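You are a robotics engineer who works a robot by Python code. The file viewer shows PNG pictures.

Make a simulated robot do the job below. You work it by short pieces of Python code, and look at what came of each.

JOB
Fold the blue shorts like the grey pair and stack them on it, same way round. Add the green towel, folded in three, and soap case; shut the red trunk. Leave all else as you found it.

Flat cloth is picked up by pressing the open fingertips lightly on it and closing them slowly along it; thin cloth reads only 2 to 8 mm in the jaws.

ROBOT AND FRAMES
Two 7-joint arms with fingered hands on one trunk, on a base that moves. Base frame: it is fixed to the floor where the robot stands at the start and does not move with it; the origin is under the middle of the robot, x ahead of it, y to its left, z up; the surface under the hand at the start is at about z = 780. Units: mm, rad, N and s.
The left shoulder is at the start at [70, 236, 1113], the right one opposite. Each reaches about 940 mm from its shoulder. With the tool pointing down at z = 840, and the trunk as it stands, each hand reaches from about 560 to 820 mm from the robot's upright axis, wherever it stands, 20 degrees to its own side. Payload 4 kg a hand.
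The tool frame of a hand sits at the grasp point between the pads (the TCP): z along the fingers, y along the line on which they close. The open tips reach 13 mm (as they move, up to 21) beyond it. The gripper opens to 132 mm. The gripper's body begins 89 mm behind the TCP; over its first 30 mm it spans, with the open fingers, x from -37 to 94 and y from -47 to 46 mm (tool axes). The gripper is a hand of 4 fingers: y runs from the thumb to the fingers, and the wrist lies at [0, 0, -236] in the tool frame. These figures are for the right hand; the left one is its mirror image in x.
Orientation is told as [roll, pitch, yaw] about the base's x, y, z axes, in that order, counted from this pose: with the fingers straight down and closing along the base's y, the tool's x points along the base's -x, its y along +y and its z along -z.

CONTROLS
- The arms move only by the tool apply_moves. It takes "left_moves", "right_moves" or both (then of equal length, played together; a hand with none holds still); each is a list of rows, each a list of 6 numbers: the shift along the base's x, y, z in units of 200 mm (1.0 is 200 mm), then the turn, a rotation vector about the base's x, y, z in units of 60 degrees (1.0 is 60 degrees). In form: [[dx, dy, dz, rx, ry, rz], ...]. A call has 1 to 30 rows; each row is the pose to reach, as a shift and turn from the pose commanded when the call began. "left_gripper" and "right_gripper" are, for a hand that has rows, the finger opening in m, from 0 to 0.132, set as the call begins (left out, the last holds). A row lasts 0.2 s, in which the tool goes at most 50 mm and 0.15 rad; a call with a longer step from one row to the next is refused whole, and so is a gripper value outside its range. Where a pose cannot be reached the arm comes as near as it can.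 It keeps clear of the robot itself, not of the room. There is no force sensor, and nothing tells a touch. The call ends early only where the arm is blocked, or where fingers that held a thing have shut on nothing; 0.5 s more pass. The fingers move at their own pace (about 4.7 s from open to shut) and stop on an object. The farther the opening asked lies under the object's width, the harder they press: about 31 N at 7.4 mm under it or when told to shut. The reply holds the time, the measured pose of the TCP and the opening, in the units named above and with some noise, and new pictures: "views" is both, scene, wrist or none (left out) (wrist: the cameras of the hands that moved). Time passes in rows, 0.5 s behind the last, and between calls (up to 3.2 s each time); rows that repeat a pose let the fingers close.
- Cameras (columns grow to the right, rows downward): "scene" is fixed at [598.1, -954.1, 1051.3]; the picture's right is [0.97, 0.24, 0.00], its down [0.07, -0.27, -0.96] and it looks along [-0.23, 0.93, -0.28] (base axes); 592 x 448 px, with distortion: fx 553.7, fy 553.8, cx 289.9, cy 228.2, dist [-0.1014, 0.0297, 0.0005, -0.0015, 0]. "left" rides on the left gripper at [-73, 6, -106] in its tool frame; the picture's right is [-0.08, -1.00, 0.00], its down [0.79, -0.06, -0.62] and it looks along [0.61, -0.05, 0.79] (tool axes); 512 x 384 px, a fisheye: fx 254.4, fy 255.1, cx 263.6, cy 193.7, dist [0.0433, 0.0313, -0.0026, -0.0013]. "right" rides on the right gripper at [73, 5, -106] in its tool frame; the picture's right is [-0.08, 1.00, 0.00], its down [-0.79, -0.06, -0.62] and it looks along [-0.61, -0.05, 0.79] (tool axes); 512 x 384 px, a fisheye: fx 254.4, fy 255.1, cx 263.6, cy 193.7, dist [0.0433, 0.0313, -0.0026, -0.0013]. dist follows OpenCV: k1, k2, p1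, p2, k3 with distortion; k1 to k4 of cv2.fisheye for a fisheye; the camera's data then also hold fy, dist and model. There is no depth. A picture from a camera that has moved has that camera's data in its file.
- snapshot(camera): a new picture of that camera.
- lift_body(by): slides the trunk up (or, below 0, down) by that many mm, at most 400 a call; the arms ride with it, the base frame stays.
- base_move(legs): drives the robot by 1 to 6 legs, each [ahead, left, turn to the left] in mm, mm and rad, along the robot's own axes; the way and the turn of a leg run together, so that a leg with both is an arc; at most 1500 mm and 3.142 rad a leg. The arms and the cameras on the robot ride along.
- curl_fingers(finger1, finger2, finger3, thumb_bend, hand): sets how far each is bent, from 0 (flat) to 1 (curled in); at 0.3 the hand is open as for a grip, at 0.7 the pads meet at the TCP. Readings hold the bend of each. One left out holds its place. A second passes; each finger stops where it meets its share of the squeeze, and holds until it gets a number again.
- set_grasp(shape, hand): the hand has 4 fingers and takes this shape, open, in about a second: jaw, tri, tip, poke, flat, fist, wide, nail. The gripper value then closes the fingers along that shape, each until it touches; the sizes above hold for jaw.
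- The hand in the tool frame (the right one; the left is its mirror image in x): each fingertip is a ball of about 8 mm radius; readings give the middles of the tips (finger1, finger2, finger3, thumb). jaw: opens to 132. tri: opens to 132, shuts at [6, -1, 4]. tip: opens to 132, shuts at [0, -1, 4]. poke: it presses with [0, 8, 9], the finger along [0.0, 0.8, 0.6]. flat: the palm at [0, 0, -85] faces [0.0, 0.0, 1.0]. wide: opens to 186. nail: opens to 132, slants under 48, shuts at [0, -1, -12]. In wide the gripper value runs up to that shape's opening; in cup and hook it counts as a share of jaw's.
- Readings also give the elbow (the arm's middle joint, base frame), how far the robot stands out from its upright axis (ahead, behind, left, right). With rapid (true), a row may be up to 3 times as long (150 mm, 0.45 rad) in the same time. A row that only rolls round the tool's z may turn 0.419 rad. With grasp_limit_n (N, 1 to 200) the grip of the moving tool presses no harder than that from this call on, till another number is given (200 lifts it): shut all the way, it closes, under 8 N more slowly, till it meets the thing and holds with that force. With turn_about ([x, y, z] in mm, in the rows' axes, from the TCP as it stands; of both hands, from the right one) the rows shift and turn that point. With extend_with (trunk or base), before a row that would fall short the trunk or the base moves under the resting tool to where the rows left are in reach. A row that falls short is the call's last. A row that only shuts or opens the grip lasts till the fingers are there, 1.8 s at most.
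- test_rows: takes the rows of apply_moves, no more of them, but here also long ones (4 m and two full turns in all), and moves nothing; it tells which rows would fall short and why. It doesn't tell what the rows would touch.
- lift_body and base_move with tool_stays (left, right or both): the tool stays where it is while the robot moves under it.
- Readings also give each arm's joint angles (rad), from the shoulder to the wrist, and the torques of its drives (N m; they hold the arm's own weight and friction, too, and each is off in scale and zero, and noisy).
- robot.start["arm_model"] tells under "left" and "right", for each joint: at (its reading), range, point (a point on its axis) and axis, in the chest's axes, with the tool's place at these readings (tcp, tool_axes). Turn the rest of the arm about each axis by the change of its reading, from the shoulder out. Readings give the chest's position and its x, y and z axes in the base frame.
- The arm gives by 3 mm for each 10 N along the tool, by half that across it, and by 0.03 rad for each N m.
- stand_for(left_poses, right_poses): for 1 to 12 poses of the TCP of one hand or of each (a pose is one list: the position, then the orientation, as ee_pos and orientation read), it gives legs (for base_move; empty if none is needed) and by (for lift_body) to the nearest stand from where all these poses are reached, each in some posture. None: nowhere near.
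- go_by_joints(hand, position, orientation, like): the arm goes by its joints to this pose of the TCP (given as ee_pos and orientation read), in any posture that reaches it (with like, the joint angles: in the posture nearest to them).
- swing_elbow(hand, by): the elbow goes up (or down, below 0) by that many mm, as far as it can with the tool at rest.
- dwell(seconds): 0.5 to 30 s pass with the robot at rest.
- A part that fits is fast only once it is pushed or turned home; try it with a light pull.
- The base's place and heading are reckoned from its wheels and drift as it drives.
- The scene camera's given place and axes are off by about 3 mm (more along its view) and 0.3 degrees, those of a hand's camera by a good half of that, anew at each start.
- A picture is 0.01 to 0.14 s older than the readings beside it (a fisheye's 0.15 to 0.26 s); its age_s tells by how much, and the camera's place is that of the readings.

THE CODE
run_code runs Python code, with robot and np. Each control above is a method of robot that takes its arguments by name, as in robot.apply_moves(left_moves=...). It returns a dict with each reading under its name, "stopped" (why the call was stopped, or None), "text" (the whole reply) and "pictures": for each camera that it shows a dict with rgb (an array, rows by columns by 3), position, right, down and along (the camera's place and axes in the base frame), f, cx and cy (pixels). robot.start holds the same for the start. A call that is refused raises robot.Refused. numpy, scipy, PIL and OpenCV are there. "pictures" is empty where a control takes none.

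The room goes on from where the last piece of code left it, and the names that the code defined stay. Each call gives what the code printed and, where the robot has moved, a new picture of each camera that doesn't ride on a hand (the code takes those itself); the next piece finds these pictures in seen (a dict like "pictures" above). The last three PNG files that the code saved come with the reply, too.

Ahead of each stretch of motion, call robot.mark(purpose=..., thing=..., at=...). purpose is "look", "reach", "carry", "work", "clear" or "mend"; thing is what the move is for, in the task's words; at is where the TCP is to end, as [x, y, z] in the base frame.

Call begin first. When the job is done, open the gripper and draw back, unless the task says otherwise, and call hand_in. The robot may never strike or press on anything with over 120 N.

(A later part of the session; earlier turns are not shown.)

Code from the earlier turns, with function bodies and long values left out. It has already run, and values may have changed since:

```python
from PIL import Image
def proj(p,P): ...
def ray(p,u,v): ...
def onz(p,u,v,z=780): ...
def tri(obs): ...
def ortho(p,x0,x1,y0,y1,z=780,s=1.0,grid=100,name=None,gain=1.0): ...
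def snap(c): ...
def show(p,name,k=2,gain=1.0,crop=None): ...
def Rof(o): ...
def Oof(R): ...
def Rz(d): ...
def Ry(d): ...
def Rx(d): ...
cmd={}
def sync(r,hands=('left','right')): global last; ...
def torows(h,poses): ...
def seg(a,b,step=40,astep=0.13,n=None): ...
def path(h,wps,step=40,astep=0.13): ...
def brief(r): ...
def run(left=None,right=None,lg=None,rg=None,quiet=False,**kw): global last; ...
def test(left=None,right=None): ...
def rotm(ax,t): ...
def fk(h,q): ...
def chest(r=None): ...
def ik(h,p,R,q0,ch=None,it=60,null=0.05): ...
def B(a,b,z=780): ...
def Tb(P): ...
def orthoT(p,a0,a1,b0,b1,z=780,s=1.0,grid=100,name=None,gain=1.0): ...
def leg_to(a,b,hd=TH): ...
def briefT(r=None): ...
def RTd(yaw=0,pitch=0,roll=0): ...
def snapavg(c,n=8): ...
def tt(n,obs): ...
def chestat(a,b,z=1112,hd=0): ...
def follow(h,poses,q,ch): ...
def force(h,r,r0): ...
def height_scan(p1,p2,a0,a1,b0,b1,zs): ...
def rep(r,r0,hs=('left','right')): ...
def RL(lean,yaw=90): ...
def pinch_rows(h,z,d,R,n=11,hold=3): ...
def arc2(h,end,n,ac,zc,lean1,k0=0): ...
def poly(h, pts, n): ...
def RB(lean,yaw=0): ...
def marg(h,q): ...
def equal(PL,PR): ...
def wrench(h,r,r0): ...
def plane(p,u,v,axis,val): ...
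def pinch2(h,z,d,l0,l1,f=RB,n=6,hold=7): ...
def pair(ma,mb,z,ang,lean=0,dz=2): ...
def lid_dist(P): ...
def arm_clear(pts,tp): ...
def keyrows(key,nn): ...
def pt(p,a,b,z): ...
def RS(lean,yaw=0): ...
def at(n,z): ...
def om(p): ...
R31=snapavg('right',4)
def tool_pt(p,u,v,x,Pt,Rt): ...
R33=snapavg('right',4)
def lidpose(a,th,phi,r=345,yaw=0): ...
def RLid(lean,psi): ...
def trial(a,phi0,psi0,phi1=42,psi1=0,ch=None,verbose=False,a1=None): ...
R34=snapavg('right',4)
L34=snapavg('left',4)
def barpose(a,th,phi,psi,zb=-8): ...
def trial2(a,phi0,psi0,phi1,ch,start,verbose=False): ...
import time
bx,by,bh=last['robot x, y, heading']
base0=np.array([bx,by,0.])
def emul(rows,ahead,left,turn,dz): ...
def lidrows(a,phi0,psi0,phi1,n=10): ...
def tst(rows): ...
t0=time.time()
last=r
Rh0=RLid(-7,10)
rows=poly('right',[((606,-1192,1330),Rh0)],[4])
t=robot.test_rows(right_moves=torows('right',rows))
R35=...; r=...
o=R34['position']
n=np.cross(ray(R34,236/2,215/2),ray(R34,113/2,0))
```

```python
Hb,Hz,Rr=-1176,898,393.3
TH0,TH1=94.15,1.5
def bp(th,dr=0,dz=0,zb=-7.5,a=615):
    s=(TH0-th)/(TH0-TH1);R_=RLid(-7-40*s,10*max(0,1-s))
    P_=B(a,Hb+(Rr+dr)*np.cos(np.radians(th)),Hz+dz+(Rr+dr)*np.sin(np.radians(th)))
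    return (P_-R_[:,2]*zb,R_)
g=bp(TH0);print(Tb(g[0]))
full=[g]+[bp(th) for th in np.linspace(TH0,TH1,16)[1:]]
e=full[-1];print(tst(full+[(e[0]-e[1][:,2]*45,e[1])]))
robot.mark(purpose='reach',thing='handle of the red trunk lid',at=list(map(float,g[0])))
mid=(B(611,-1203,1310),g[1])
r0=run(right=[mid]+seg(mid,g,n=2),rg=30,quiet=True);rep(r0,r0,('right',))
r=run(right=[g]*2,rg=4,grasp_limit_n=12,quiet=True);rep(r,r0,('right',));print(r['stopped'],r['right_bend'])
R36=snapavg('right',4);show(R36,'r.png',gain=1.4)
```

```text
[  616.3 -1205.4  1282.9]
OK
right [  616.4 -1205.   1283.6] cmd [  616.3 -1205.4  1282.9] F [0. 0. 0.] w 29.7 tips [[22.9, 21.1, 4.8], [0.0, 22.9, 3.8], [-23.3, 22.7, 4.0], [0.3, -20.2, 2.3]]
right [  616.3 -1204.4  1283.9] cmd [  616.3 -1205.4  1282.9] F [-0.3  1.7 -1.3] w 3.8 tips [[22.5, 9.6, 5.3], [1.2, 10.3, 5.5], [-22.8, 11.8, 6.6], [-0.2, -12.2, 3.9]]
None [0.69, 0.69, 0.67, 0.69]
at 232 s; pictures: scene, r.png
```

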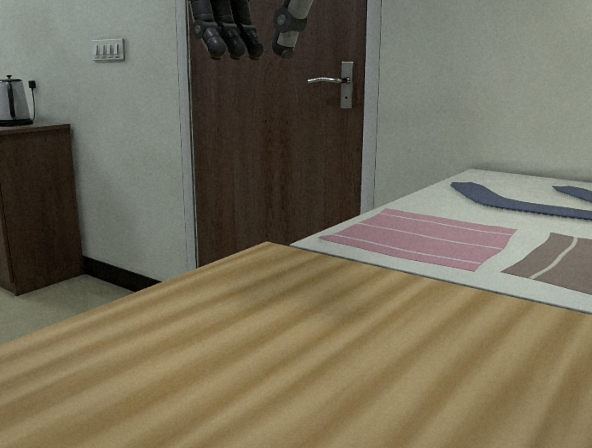

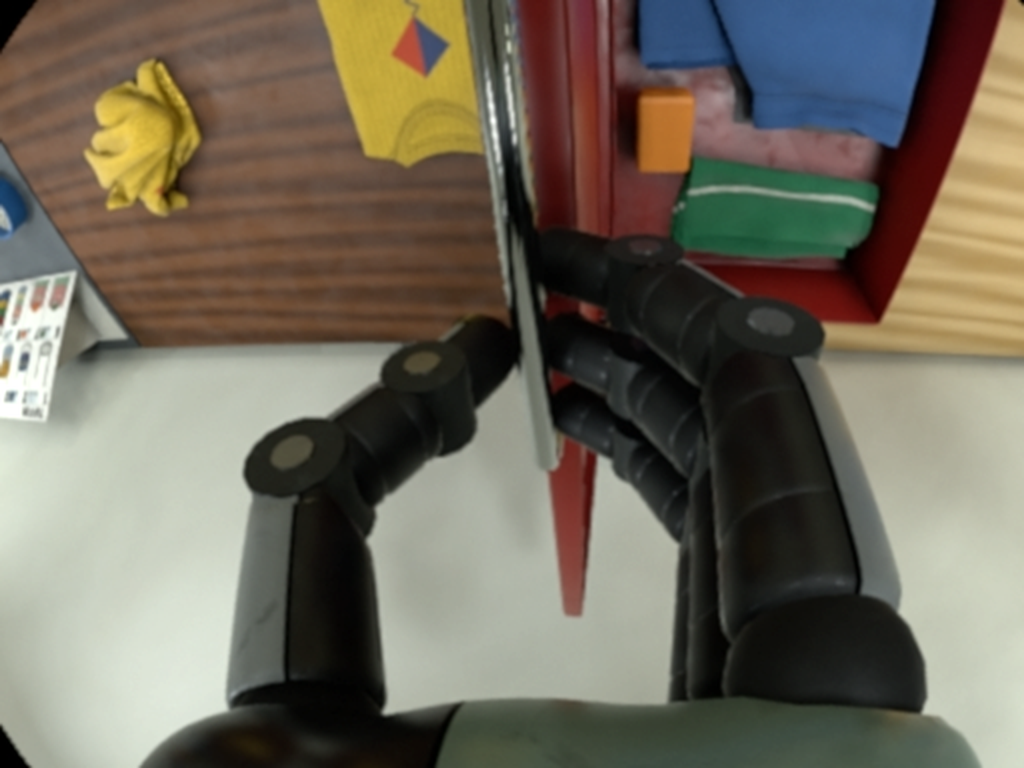

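```python
robot.mark(purpose='work',thing='shut the red trunk',at=list(map(float,bp(TH1)[0])))
ths=[92.5,89,84,78.5,73,67.5,62,56.5,51,47,45]
r=run(right=[bp(t) for t in ths],quiet=True);rep(r,r0,('right',));print(r['stopped'],r['right_bend'],r['right_orientation'],Oof(cmd['right'][1]))
R37=snapavg('right',4);show(R37,'r.png',gain=1.4)
```

```text
right [ 615.6 -899.1 1170.2] cmd [ 615.6 -901.4 1169.5] F [ 1.2 12.8 -6.9] w 4.6 tips [[22.5, 9.6, 5.3], [1.2, 10.3, 5.5], [-23.8, 11.6, 6.1], [-0.5, -11.4, 2.6]]
None [0.69, 0.68, 0.68, 0.68] [-0.492, -0.072, -0.351] [-0.49392746 -0.07218682 -0.35562913]
at 234 s; pictures: scene, r.png
```

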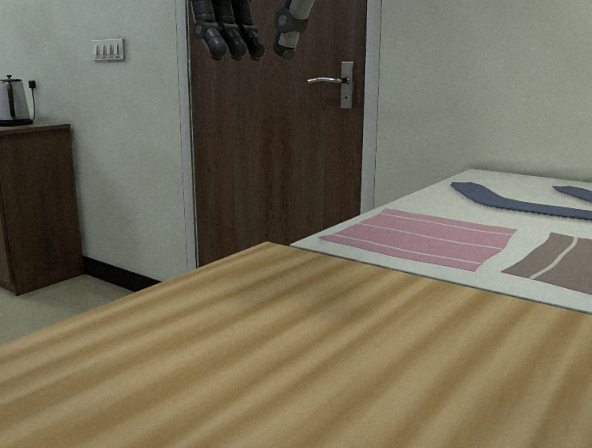

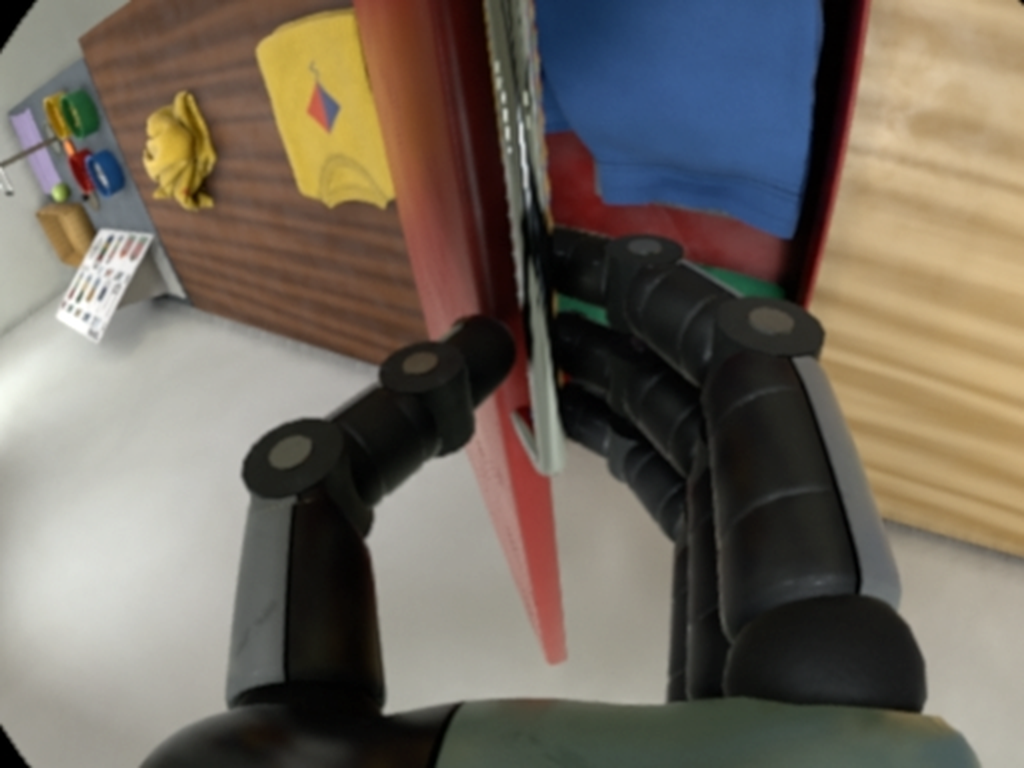

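```python
for nm,P_,(u,v) in (('start',R36,(549,464)),('mid',R37,(552,468))):
    X=plane(P_,u,v,0,658);print(nm,X,'r',np.hypot(X[1]-Hb,X[2]-Hz).round(1),'th',np.degrees(np.arctan2(X[2]-Hz,X[1]-Hb)).round(1))
# bar depth from its apparent width at the top of the picture
for P_,(u1,u2,v) in ((R36,(466,517,5)),(R37,(483,534,5))):
    w1,w2=ray(P_,u1/2,v/2),ray(P_,u2/2,v/2);print(np.degrees(np.arccos(w1@w2/np.linalg.norm(w1)/np.linalg.norm(w2))).round(2))
show(R37,'a.png',k=6,gain=1.8,crop=(210,90,340,250))
```

```text
start [  658.  -1200.5  1289.1] r 391.9 th 93.6
mid [ 658.  -893.9 1170.9] r 392.5 th 44.1
5.09
5.09
at 234 s; pictures: a.png
```

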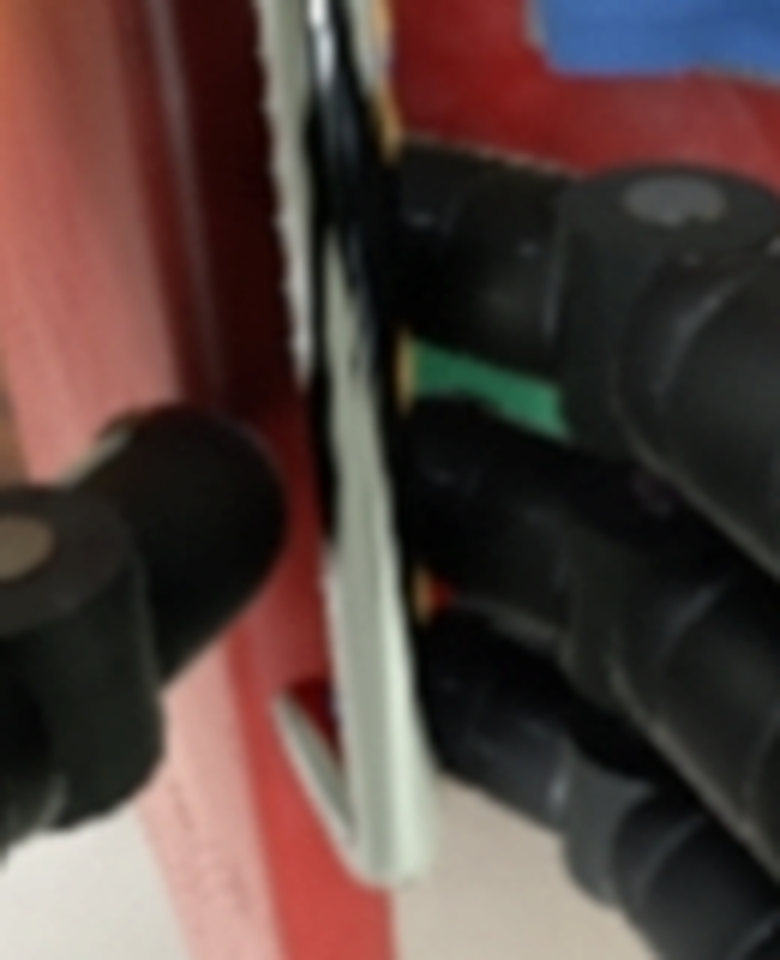

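```python
ths=[42.5,38,33,28,23,18,13.5,10,7.5,5.5,4,3,2,1.2]
rows=[bp(t) for t in ths];print(tst(rows))
r1=run(right=rows,quiet=True);rep(r1,r,('right',));print(r1['stopped'],r1['right_bend'],r1['right_orientation'],Oof(cmd['right'][1]),r1['right_joint angles'])
R38=snapavg('right',4);show(R38,'r.png',gain=1.4)
L38=snapavg('left',4);show(L38,'l.png',gain=1.2)
```

```text
OK
right [ 615.5 -787.5  901.6] cmd [ 615.  -788.3  901.1] F [ 1.7  0.  -2.1] w 4.9 tips [[22.5, 9.6, 5.3], [1.2, 10.3, 5.5], [-23.2, 10.5, 4.1], [-0.5, -11.4, 2.6]]
None [0.69, 0.69, 0.69, 0.68] [-0.82, 0.0, -0.389] [-8.22565294e-01 -2.22044605e-16 -3.94444411e-01] [1.271, -0.309, -2.564, 0.97, -1.452, -0.012, 1.299]
at 238 s; pictures: scene, r.png, l.png
```

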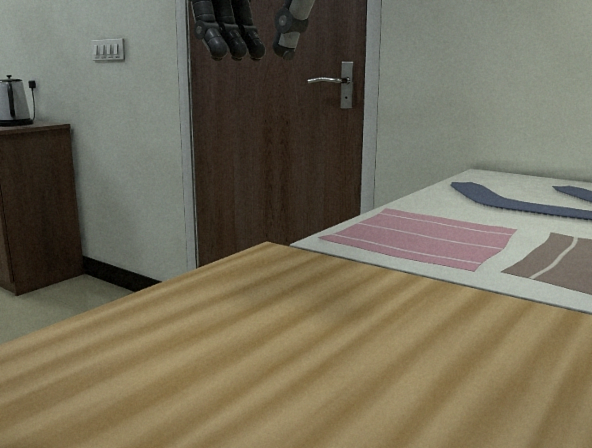

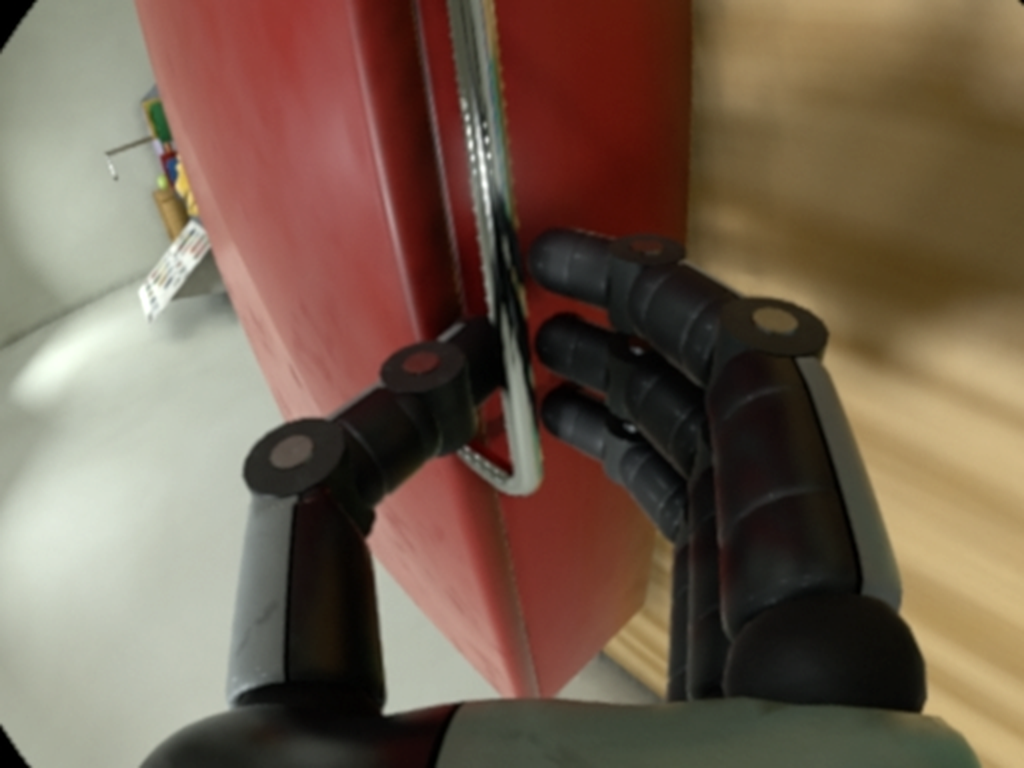

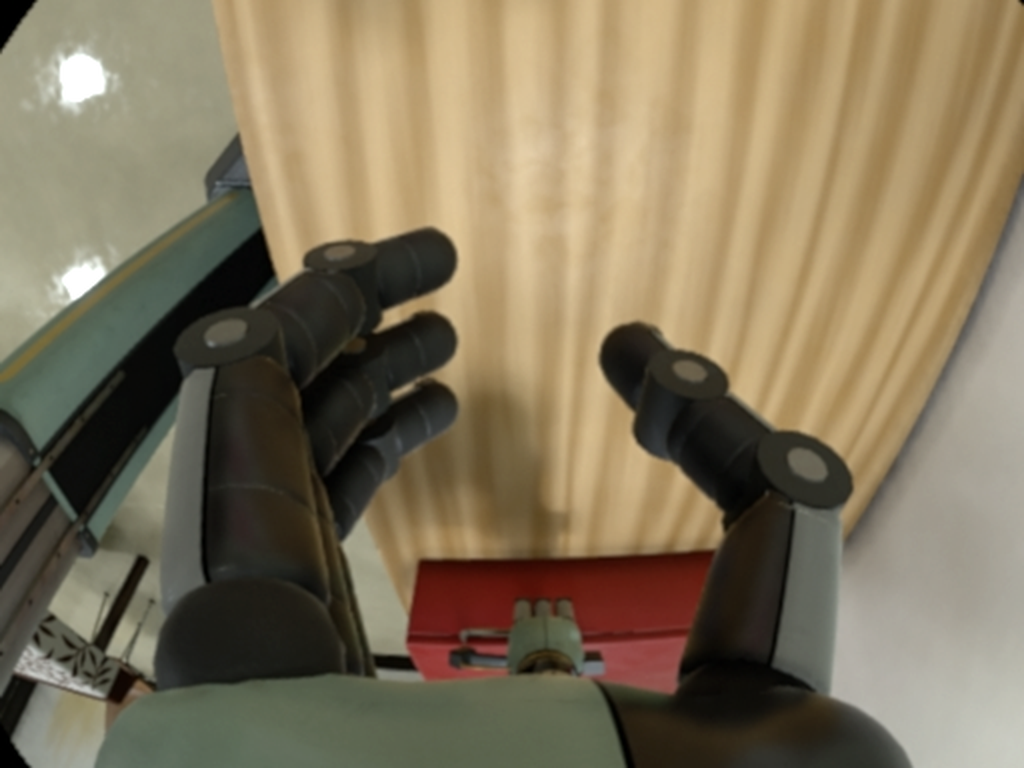

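```python
R38=snapavg('right',10);L38=snapavg('left',10)
show(R38,'a.png',k=7,gain=2.6,crop=(165,0,275,130))
show(R38,'b.png',k=7,gain=1.5,crop=(215,215,335,355))
show(L38,'c.png',k=6,gain=1.8,crop=(195,265,365,345))
X=plane(R38,523,484,0,658);print('bar',X,'r',np.hypot(X[1]-Hb,X[2]-Hz).round(1),'th',np.degrees(np.arctan2(X[2]-Hz,X[1]-Hb)).round(1))
Pt=np.array(r1['right_ee_pos']);Rt=Rof(r1['right_orientation']);print(Rt.T@(B(*X)-Pt))
for u in (350,378,410,414,418,422,690): print(u,plane(R38,u,20,1,-813))
print(np.round(R38['rgbf'][10,170:222]).astype(int).tolist())
```

```text
bar [ 658.  -786.9  908.5] r 389.2 th 1.5
[-42.49122921  -4.76847364  -5.00358293]
350 [ 533.8 -813.   919. ]
378 [ 534.5 -813.   912.6]
410 [ 535.4 -813.   904.9]
414 [ 535.5 -813.   903.8]
418 [ 535.6 -813.   902.8]
422 [ 535.7 -813.   901.8]
690 [ 536.9 -813.   789.9]
[[112, 52, 49], [111, 52, 50], [111, 52, 49], [110, 53, 51], [111, 57, 55], [111, 60, 58], [106, 56, 55], [99, 50, 47], [92, 41, 39], [87, 35, 31], [82, 29, 25], [77, 24, 20], [74, 21, 17], [72, 19, 15], [69, 18, 13], [67, 17, 12], [66, 16, 12], [65, 16, 12], [64, 16, 11], [63, 15, 10], [61, 14, 10], [59, 14, 9], [56, 13, 8], [54, 12, 7], [52, 12, 7], [50, 12, 7], [47, 11, 5], [45, 10, 5], [43, 10, 4], [41, 10, 4], [40, 9, 4], [40, 9, 4], [40, 9, 4], [39, 9, 3], [39, 9, 3], [39, 11, 4], [43, 18, 10], [45, 24, 17], [46, 27, 23], [56, 34, 32], [64, 33, 31], [65, 24, 22], [65, 17, 13], [67, 15, 11], [69, 16, 12], [70, 16, 12], [71, 16, 12], [71, 17, 13], [71, 17, 13], [71, 16, 12], [70, 15, 12], [69, 15, 11]]
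at 238 s; pictures: a.png, b.png, c.png
```

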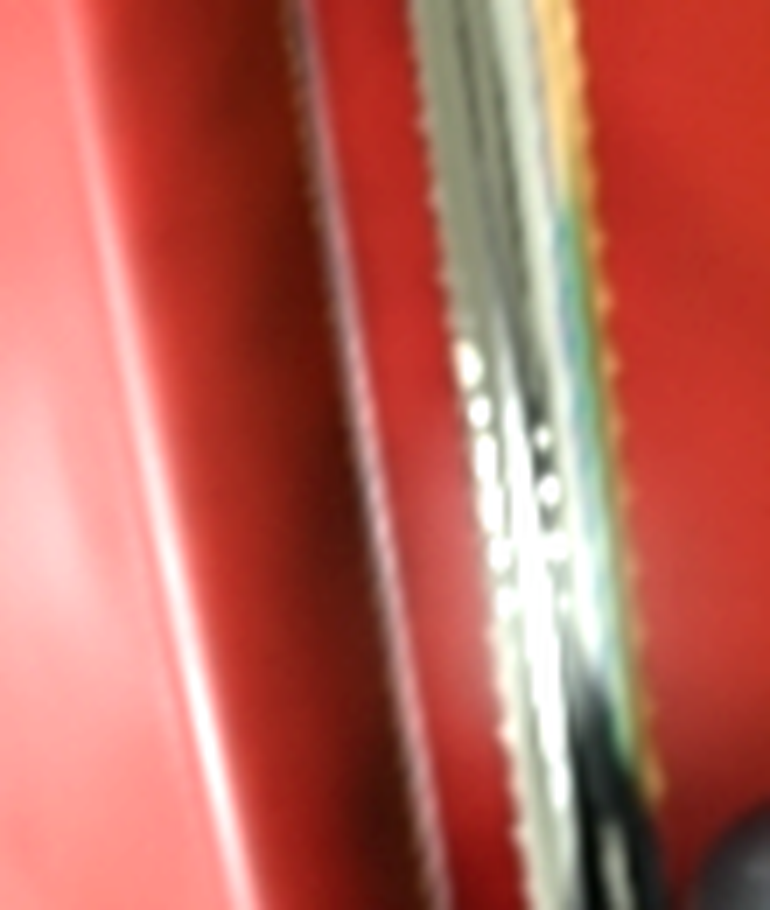

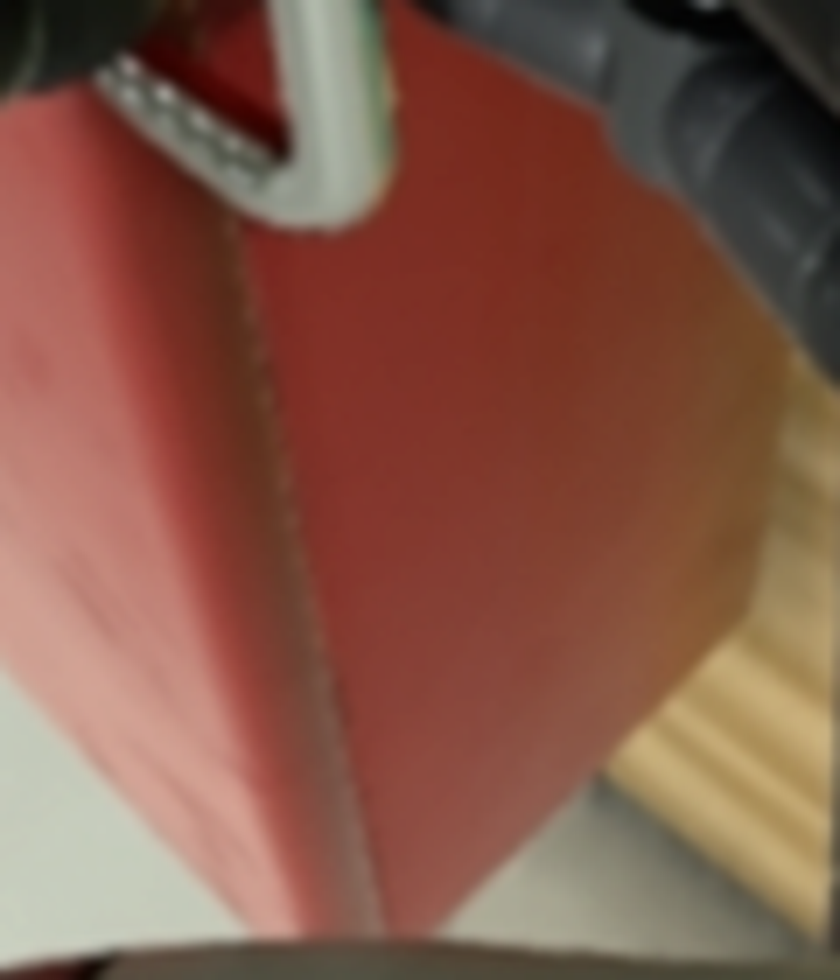

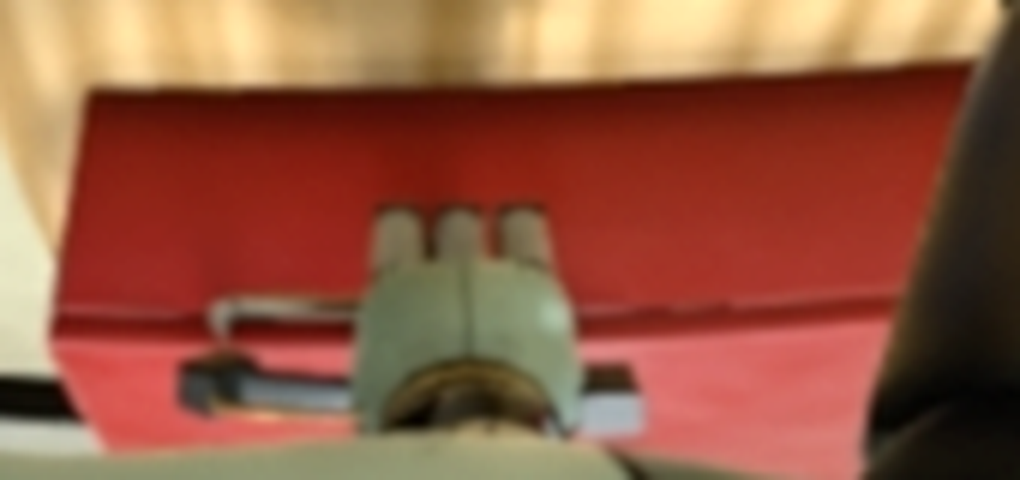

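```python
P0,Re=cmd['right']
rows=[(P0-Re[:,2]*d-Re[:,1]*y,Re) for d,y in ((0.3,0),(1.5,0.5),(4,1.5),(8,3),(15,4),(30,4))]
k1=(B(600,-735,975),RLid(-38,0));k2=(B(545,-690,1080),RLid(-22,0))
rows+=seg(rows[-1],k1,n=2)+seg(k1,k2,n=4)
print(tst(rows))
if tst(rows)=='OK':
    robot.mark(purpose='clear',thing='red trunk',at=list(map(float,k2[0])))
    r=run(left=[cmd['left']],right=rows,lg=90,rg=90,quiet=True);print(r['stopped'],Tb(r['right_ee_pos']),r['right_grip_width'],r['left_grip_width'])
    R39=snapavg('right',6);show(R39,'r.png',gain=1.3)
    L39=snapavg('left',6);show(L39,'l.png',gain=1.2)
```

```text
OK
None [ 545.4 -689.8 1080.8] 91.0 87.2
at 243 s; pictures: scene, r.png, l.png
```

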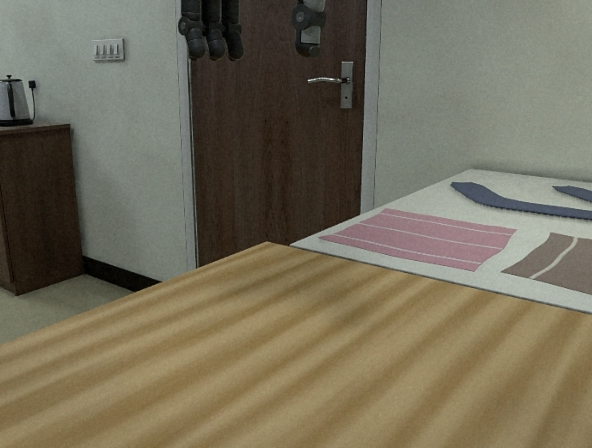

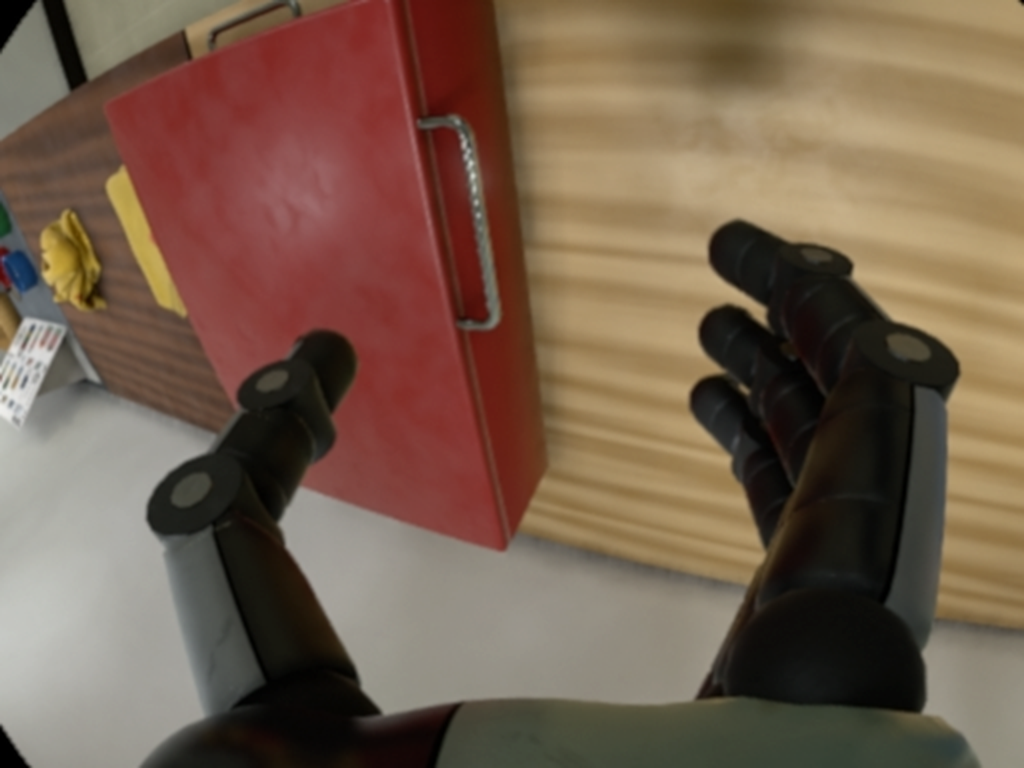

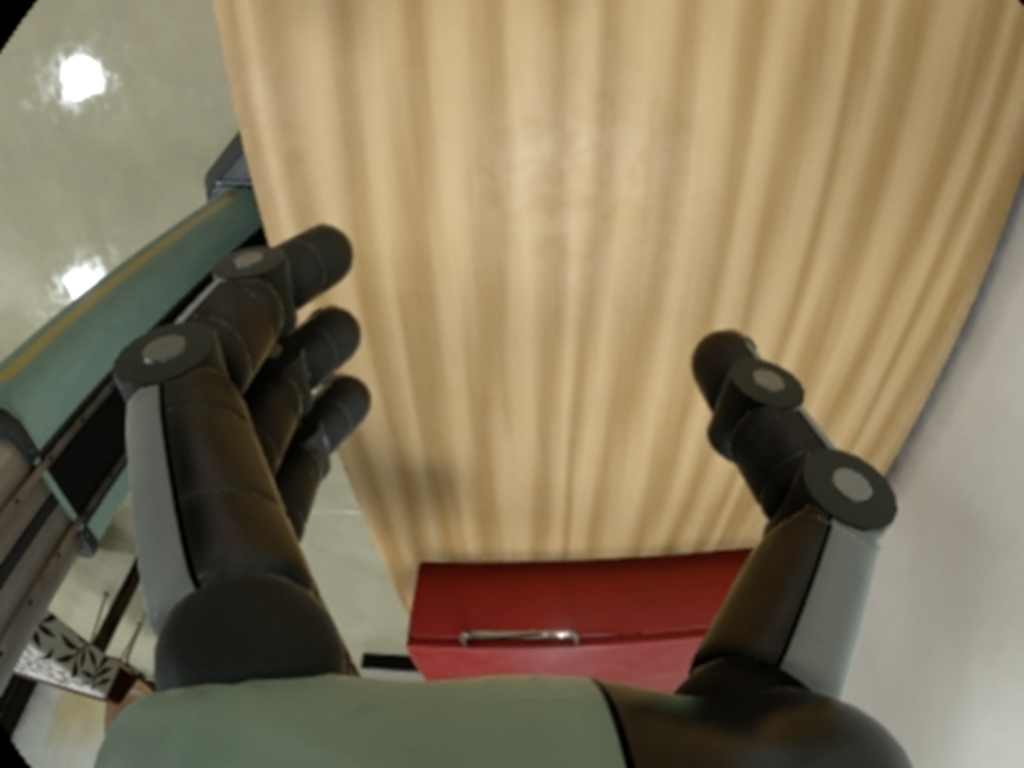

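```python
for nm,P_,uv in (('L34',L34,(412,606)),('L38',L38,(419,561)),('L39',L39,(420,564))): print(nm,plane(P_,*uv,2,781))
print('R39 far bottom',plane(R39,549,463,2,780),'lid corners',plane(R39,503,549,2,912),plane(R39,104,105,2,912))
A=orthoT(L34,400,800,-900,-700,z=781,s=0.7,grid=50,gain=1.3);Bi=orthoT(L38,400,800,-900,-700,z=781,s=0.7,grid=50,gain=1.3);Ci=orthoT(L39,400,800,-900,-700,z=781,s=0.7,grid=50,gain=1.3)
Image.fromarray(np.hstack([A,Bi,Ci])).save('a.png')
show(R39,'b.png',k=4,gain=1.5,crop=(170,0,300,285))
```

```text
L34 [ 435.7 -831.5  781. ]
L38 [ 435.  -831.6  781. ]
L39 [ 434.6 -841.7  781. ]
R39 far bottom [ 933.2 -815.6  780. ] lid corners [ 937.2 -819.6  912. ] [  448.9 -1198.5   912. ]
at 243 s; pictures: a.png, b.png
```

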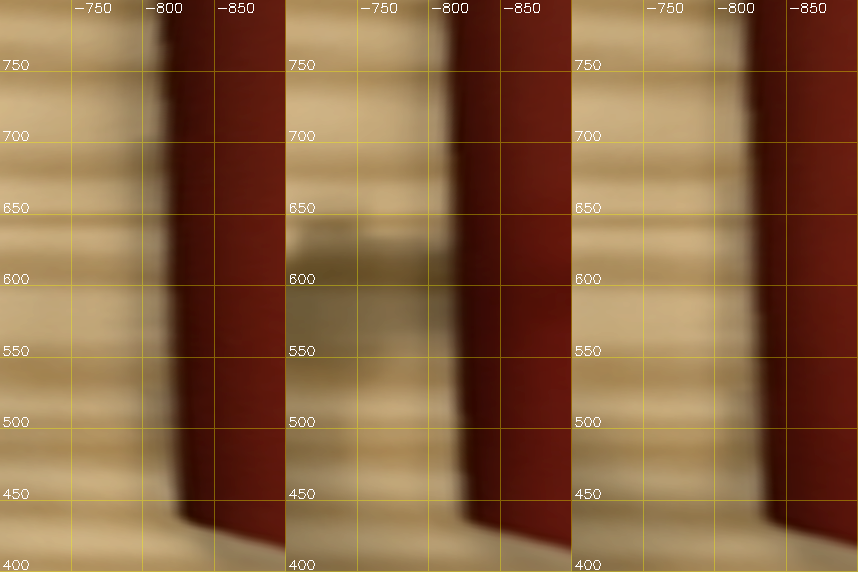

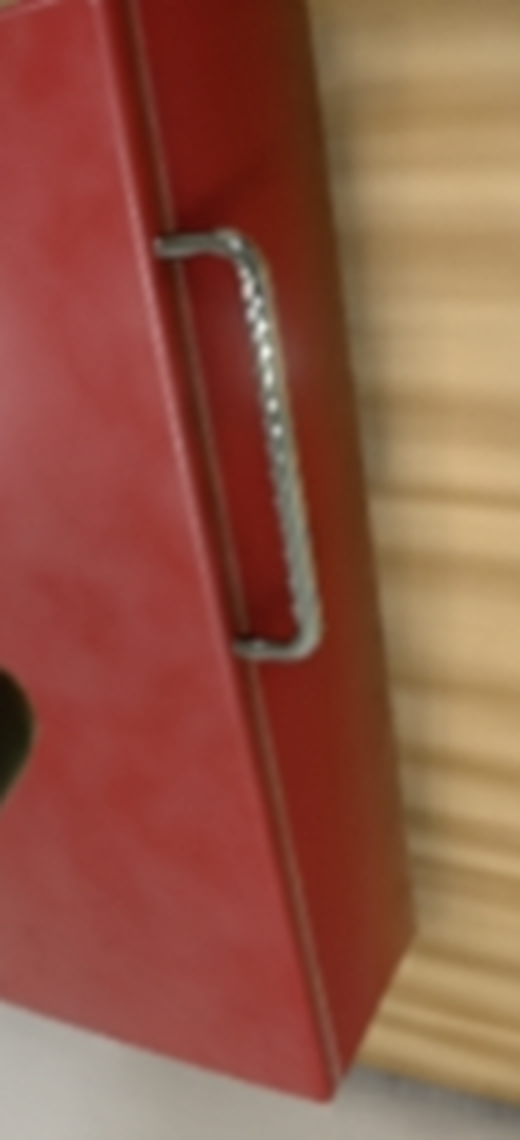

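Request:
hand_in()

```text
Handed in.
```

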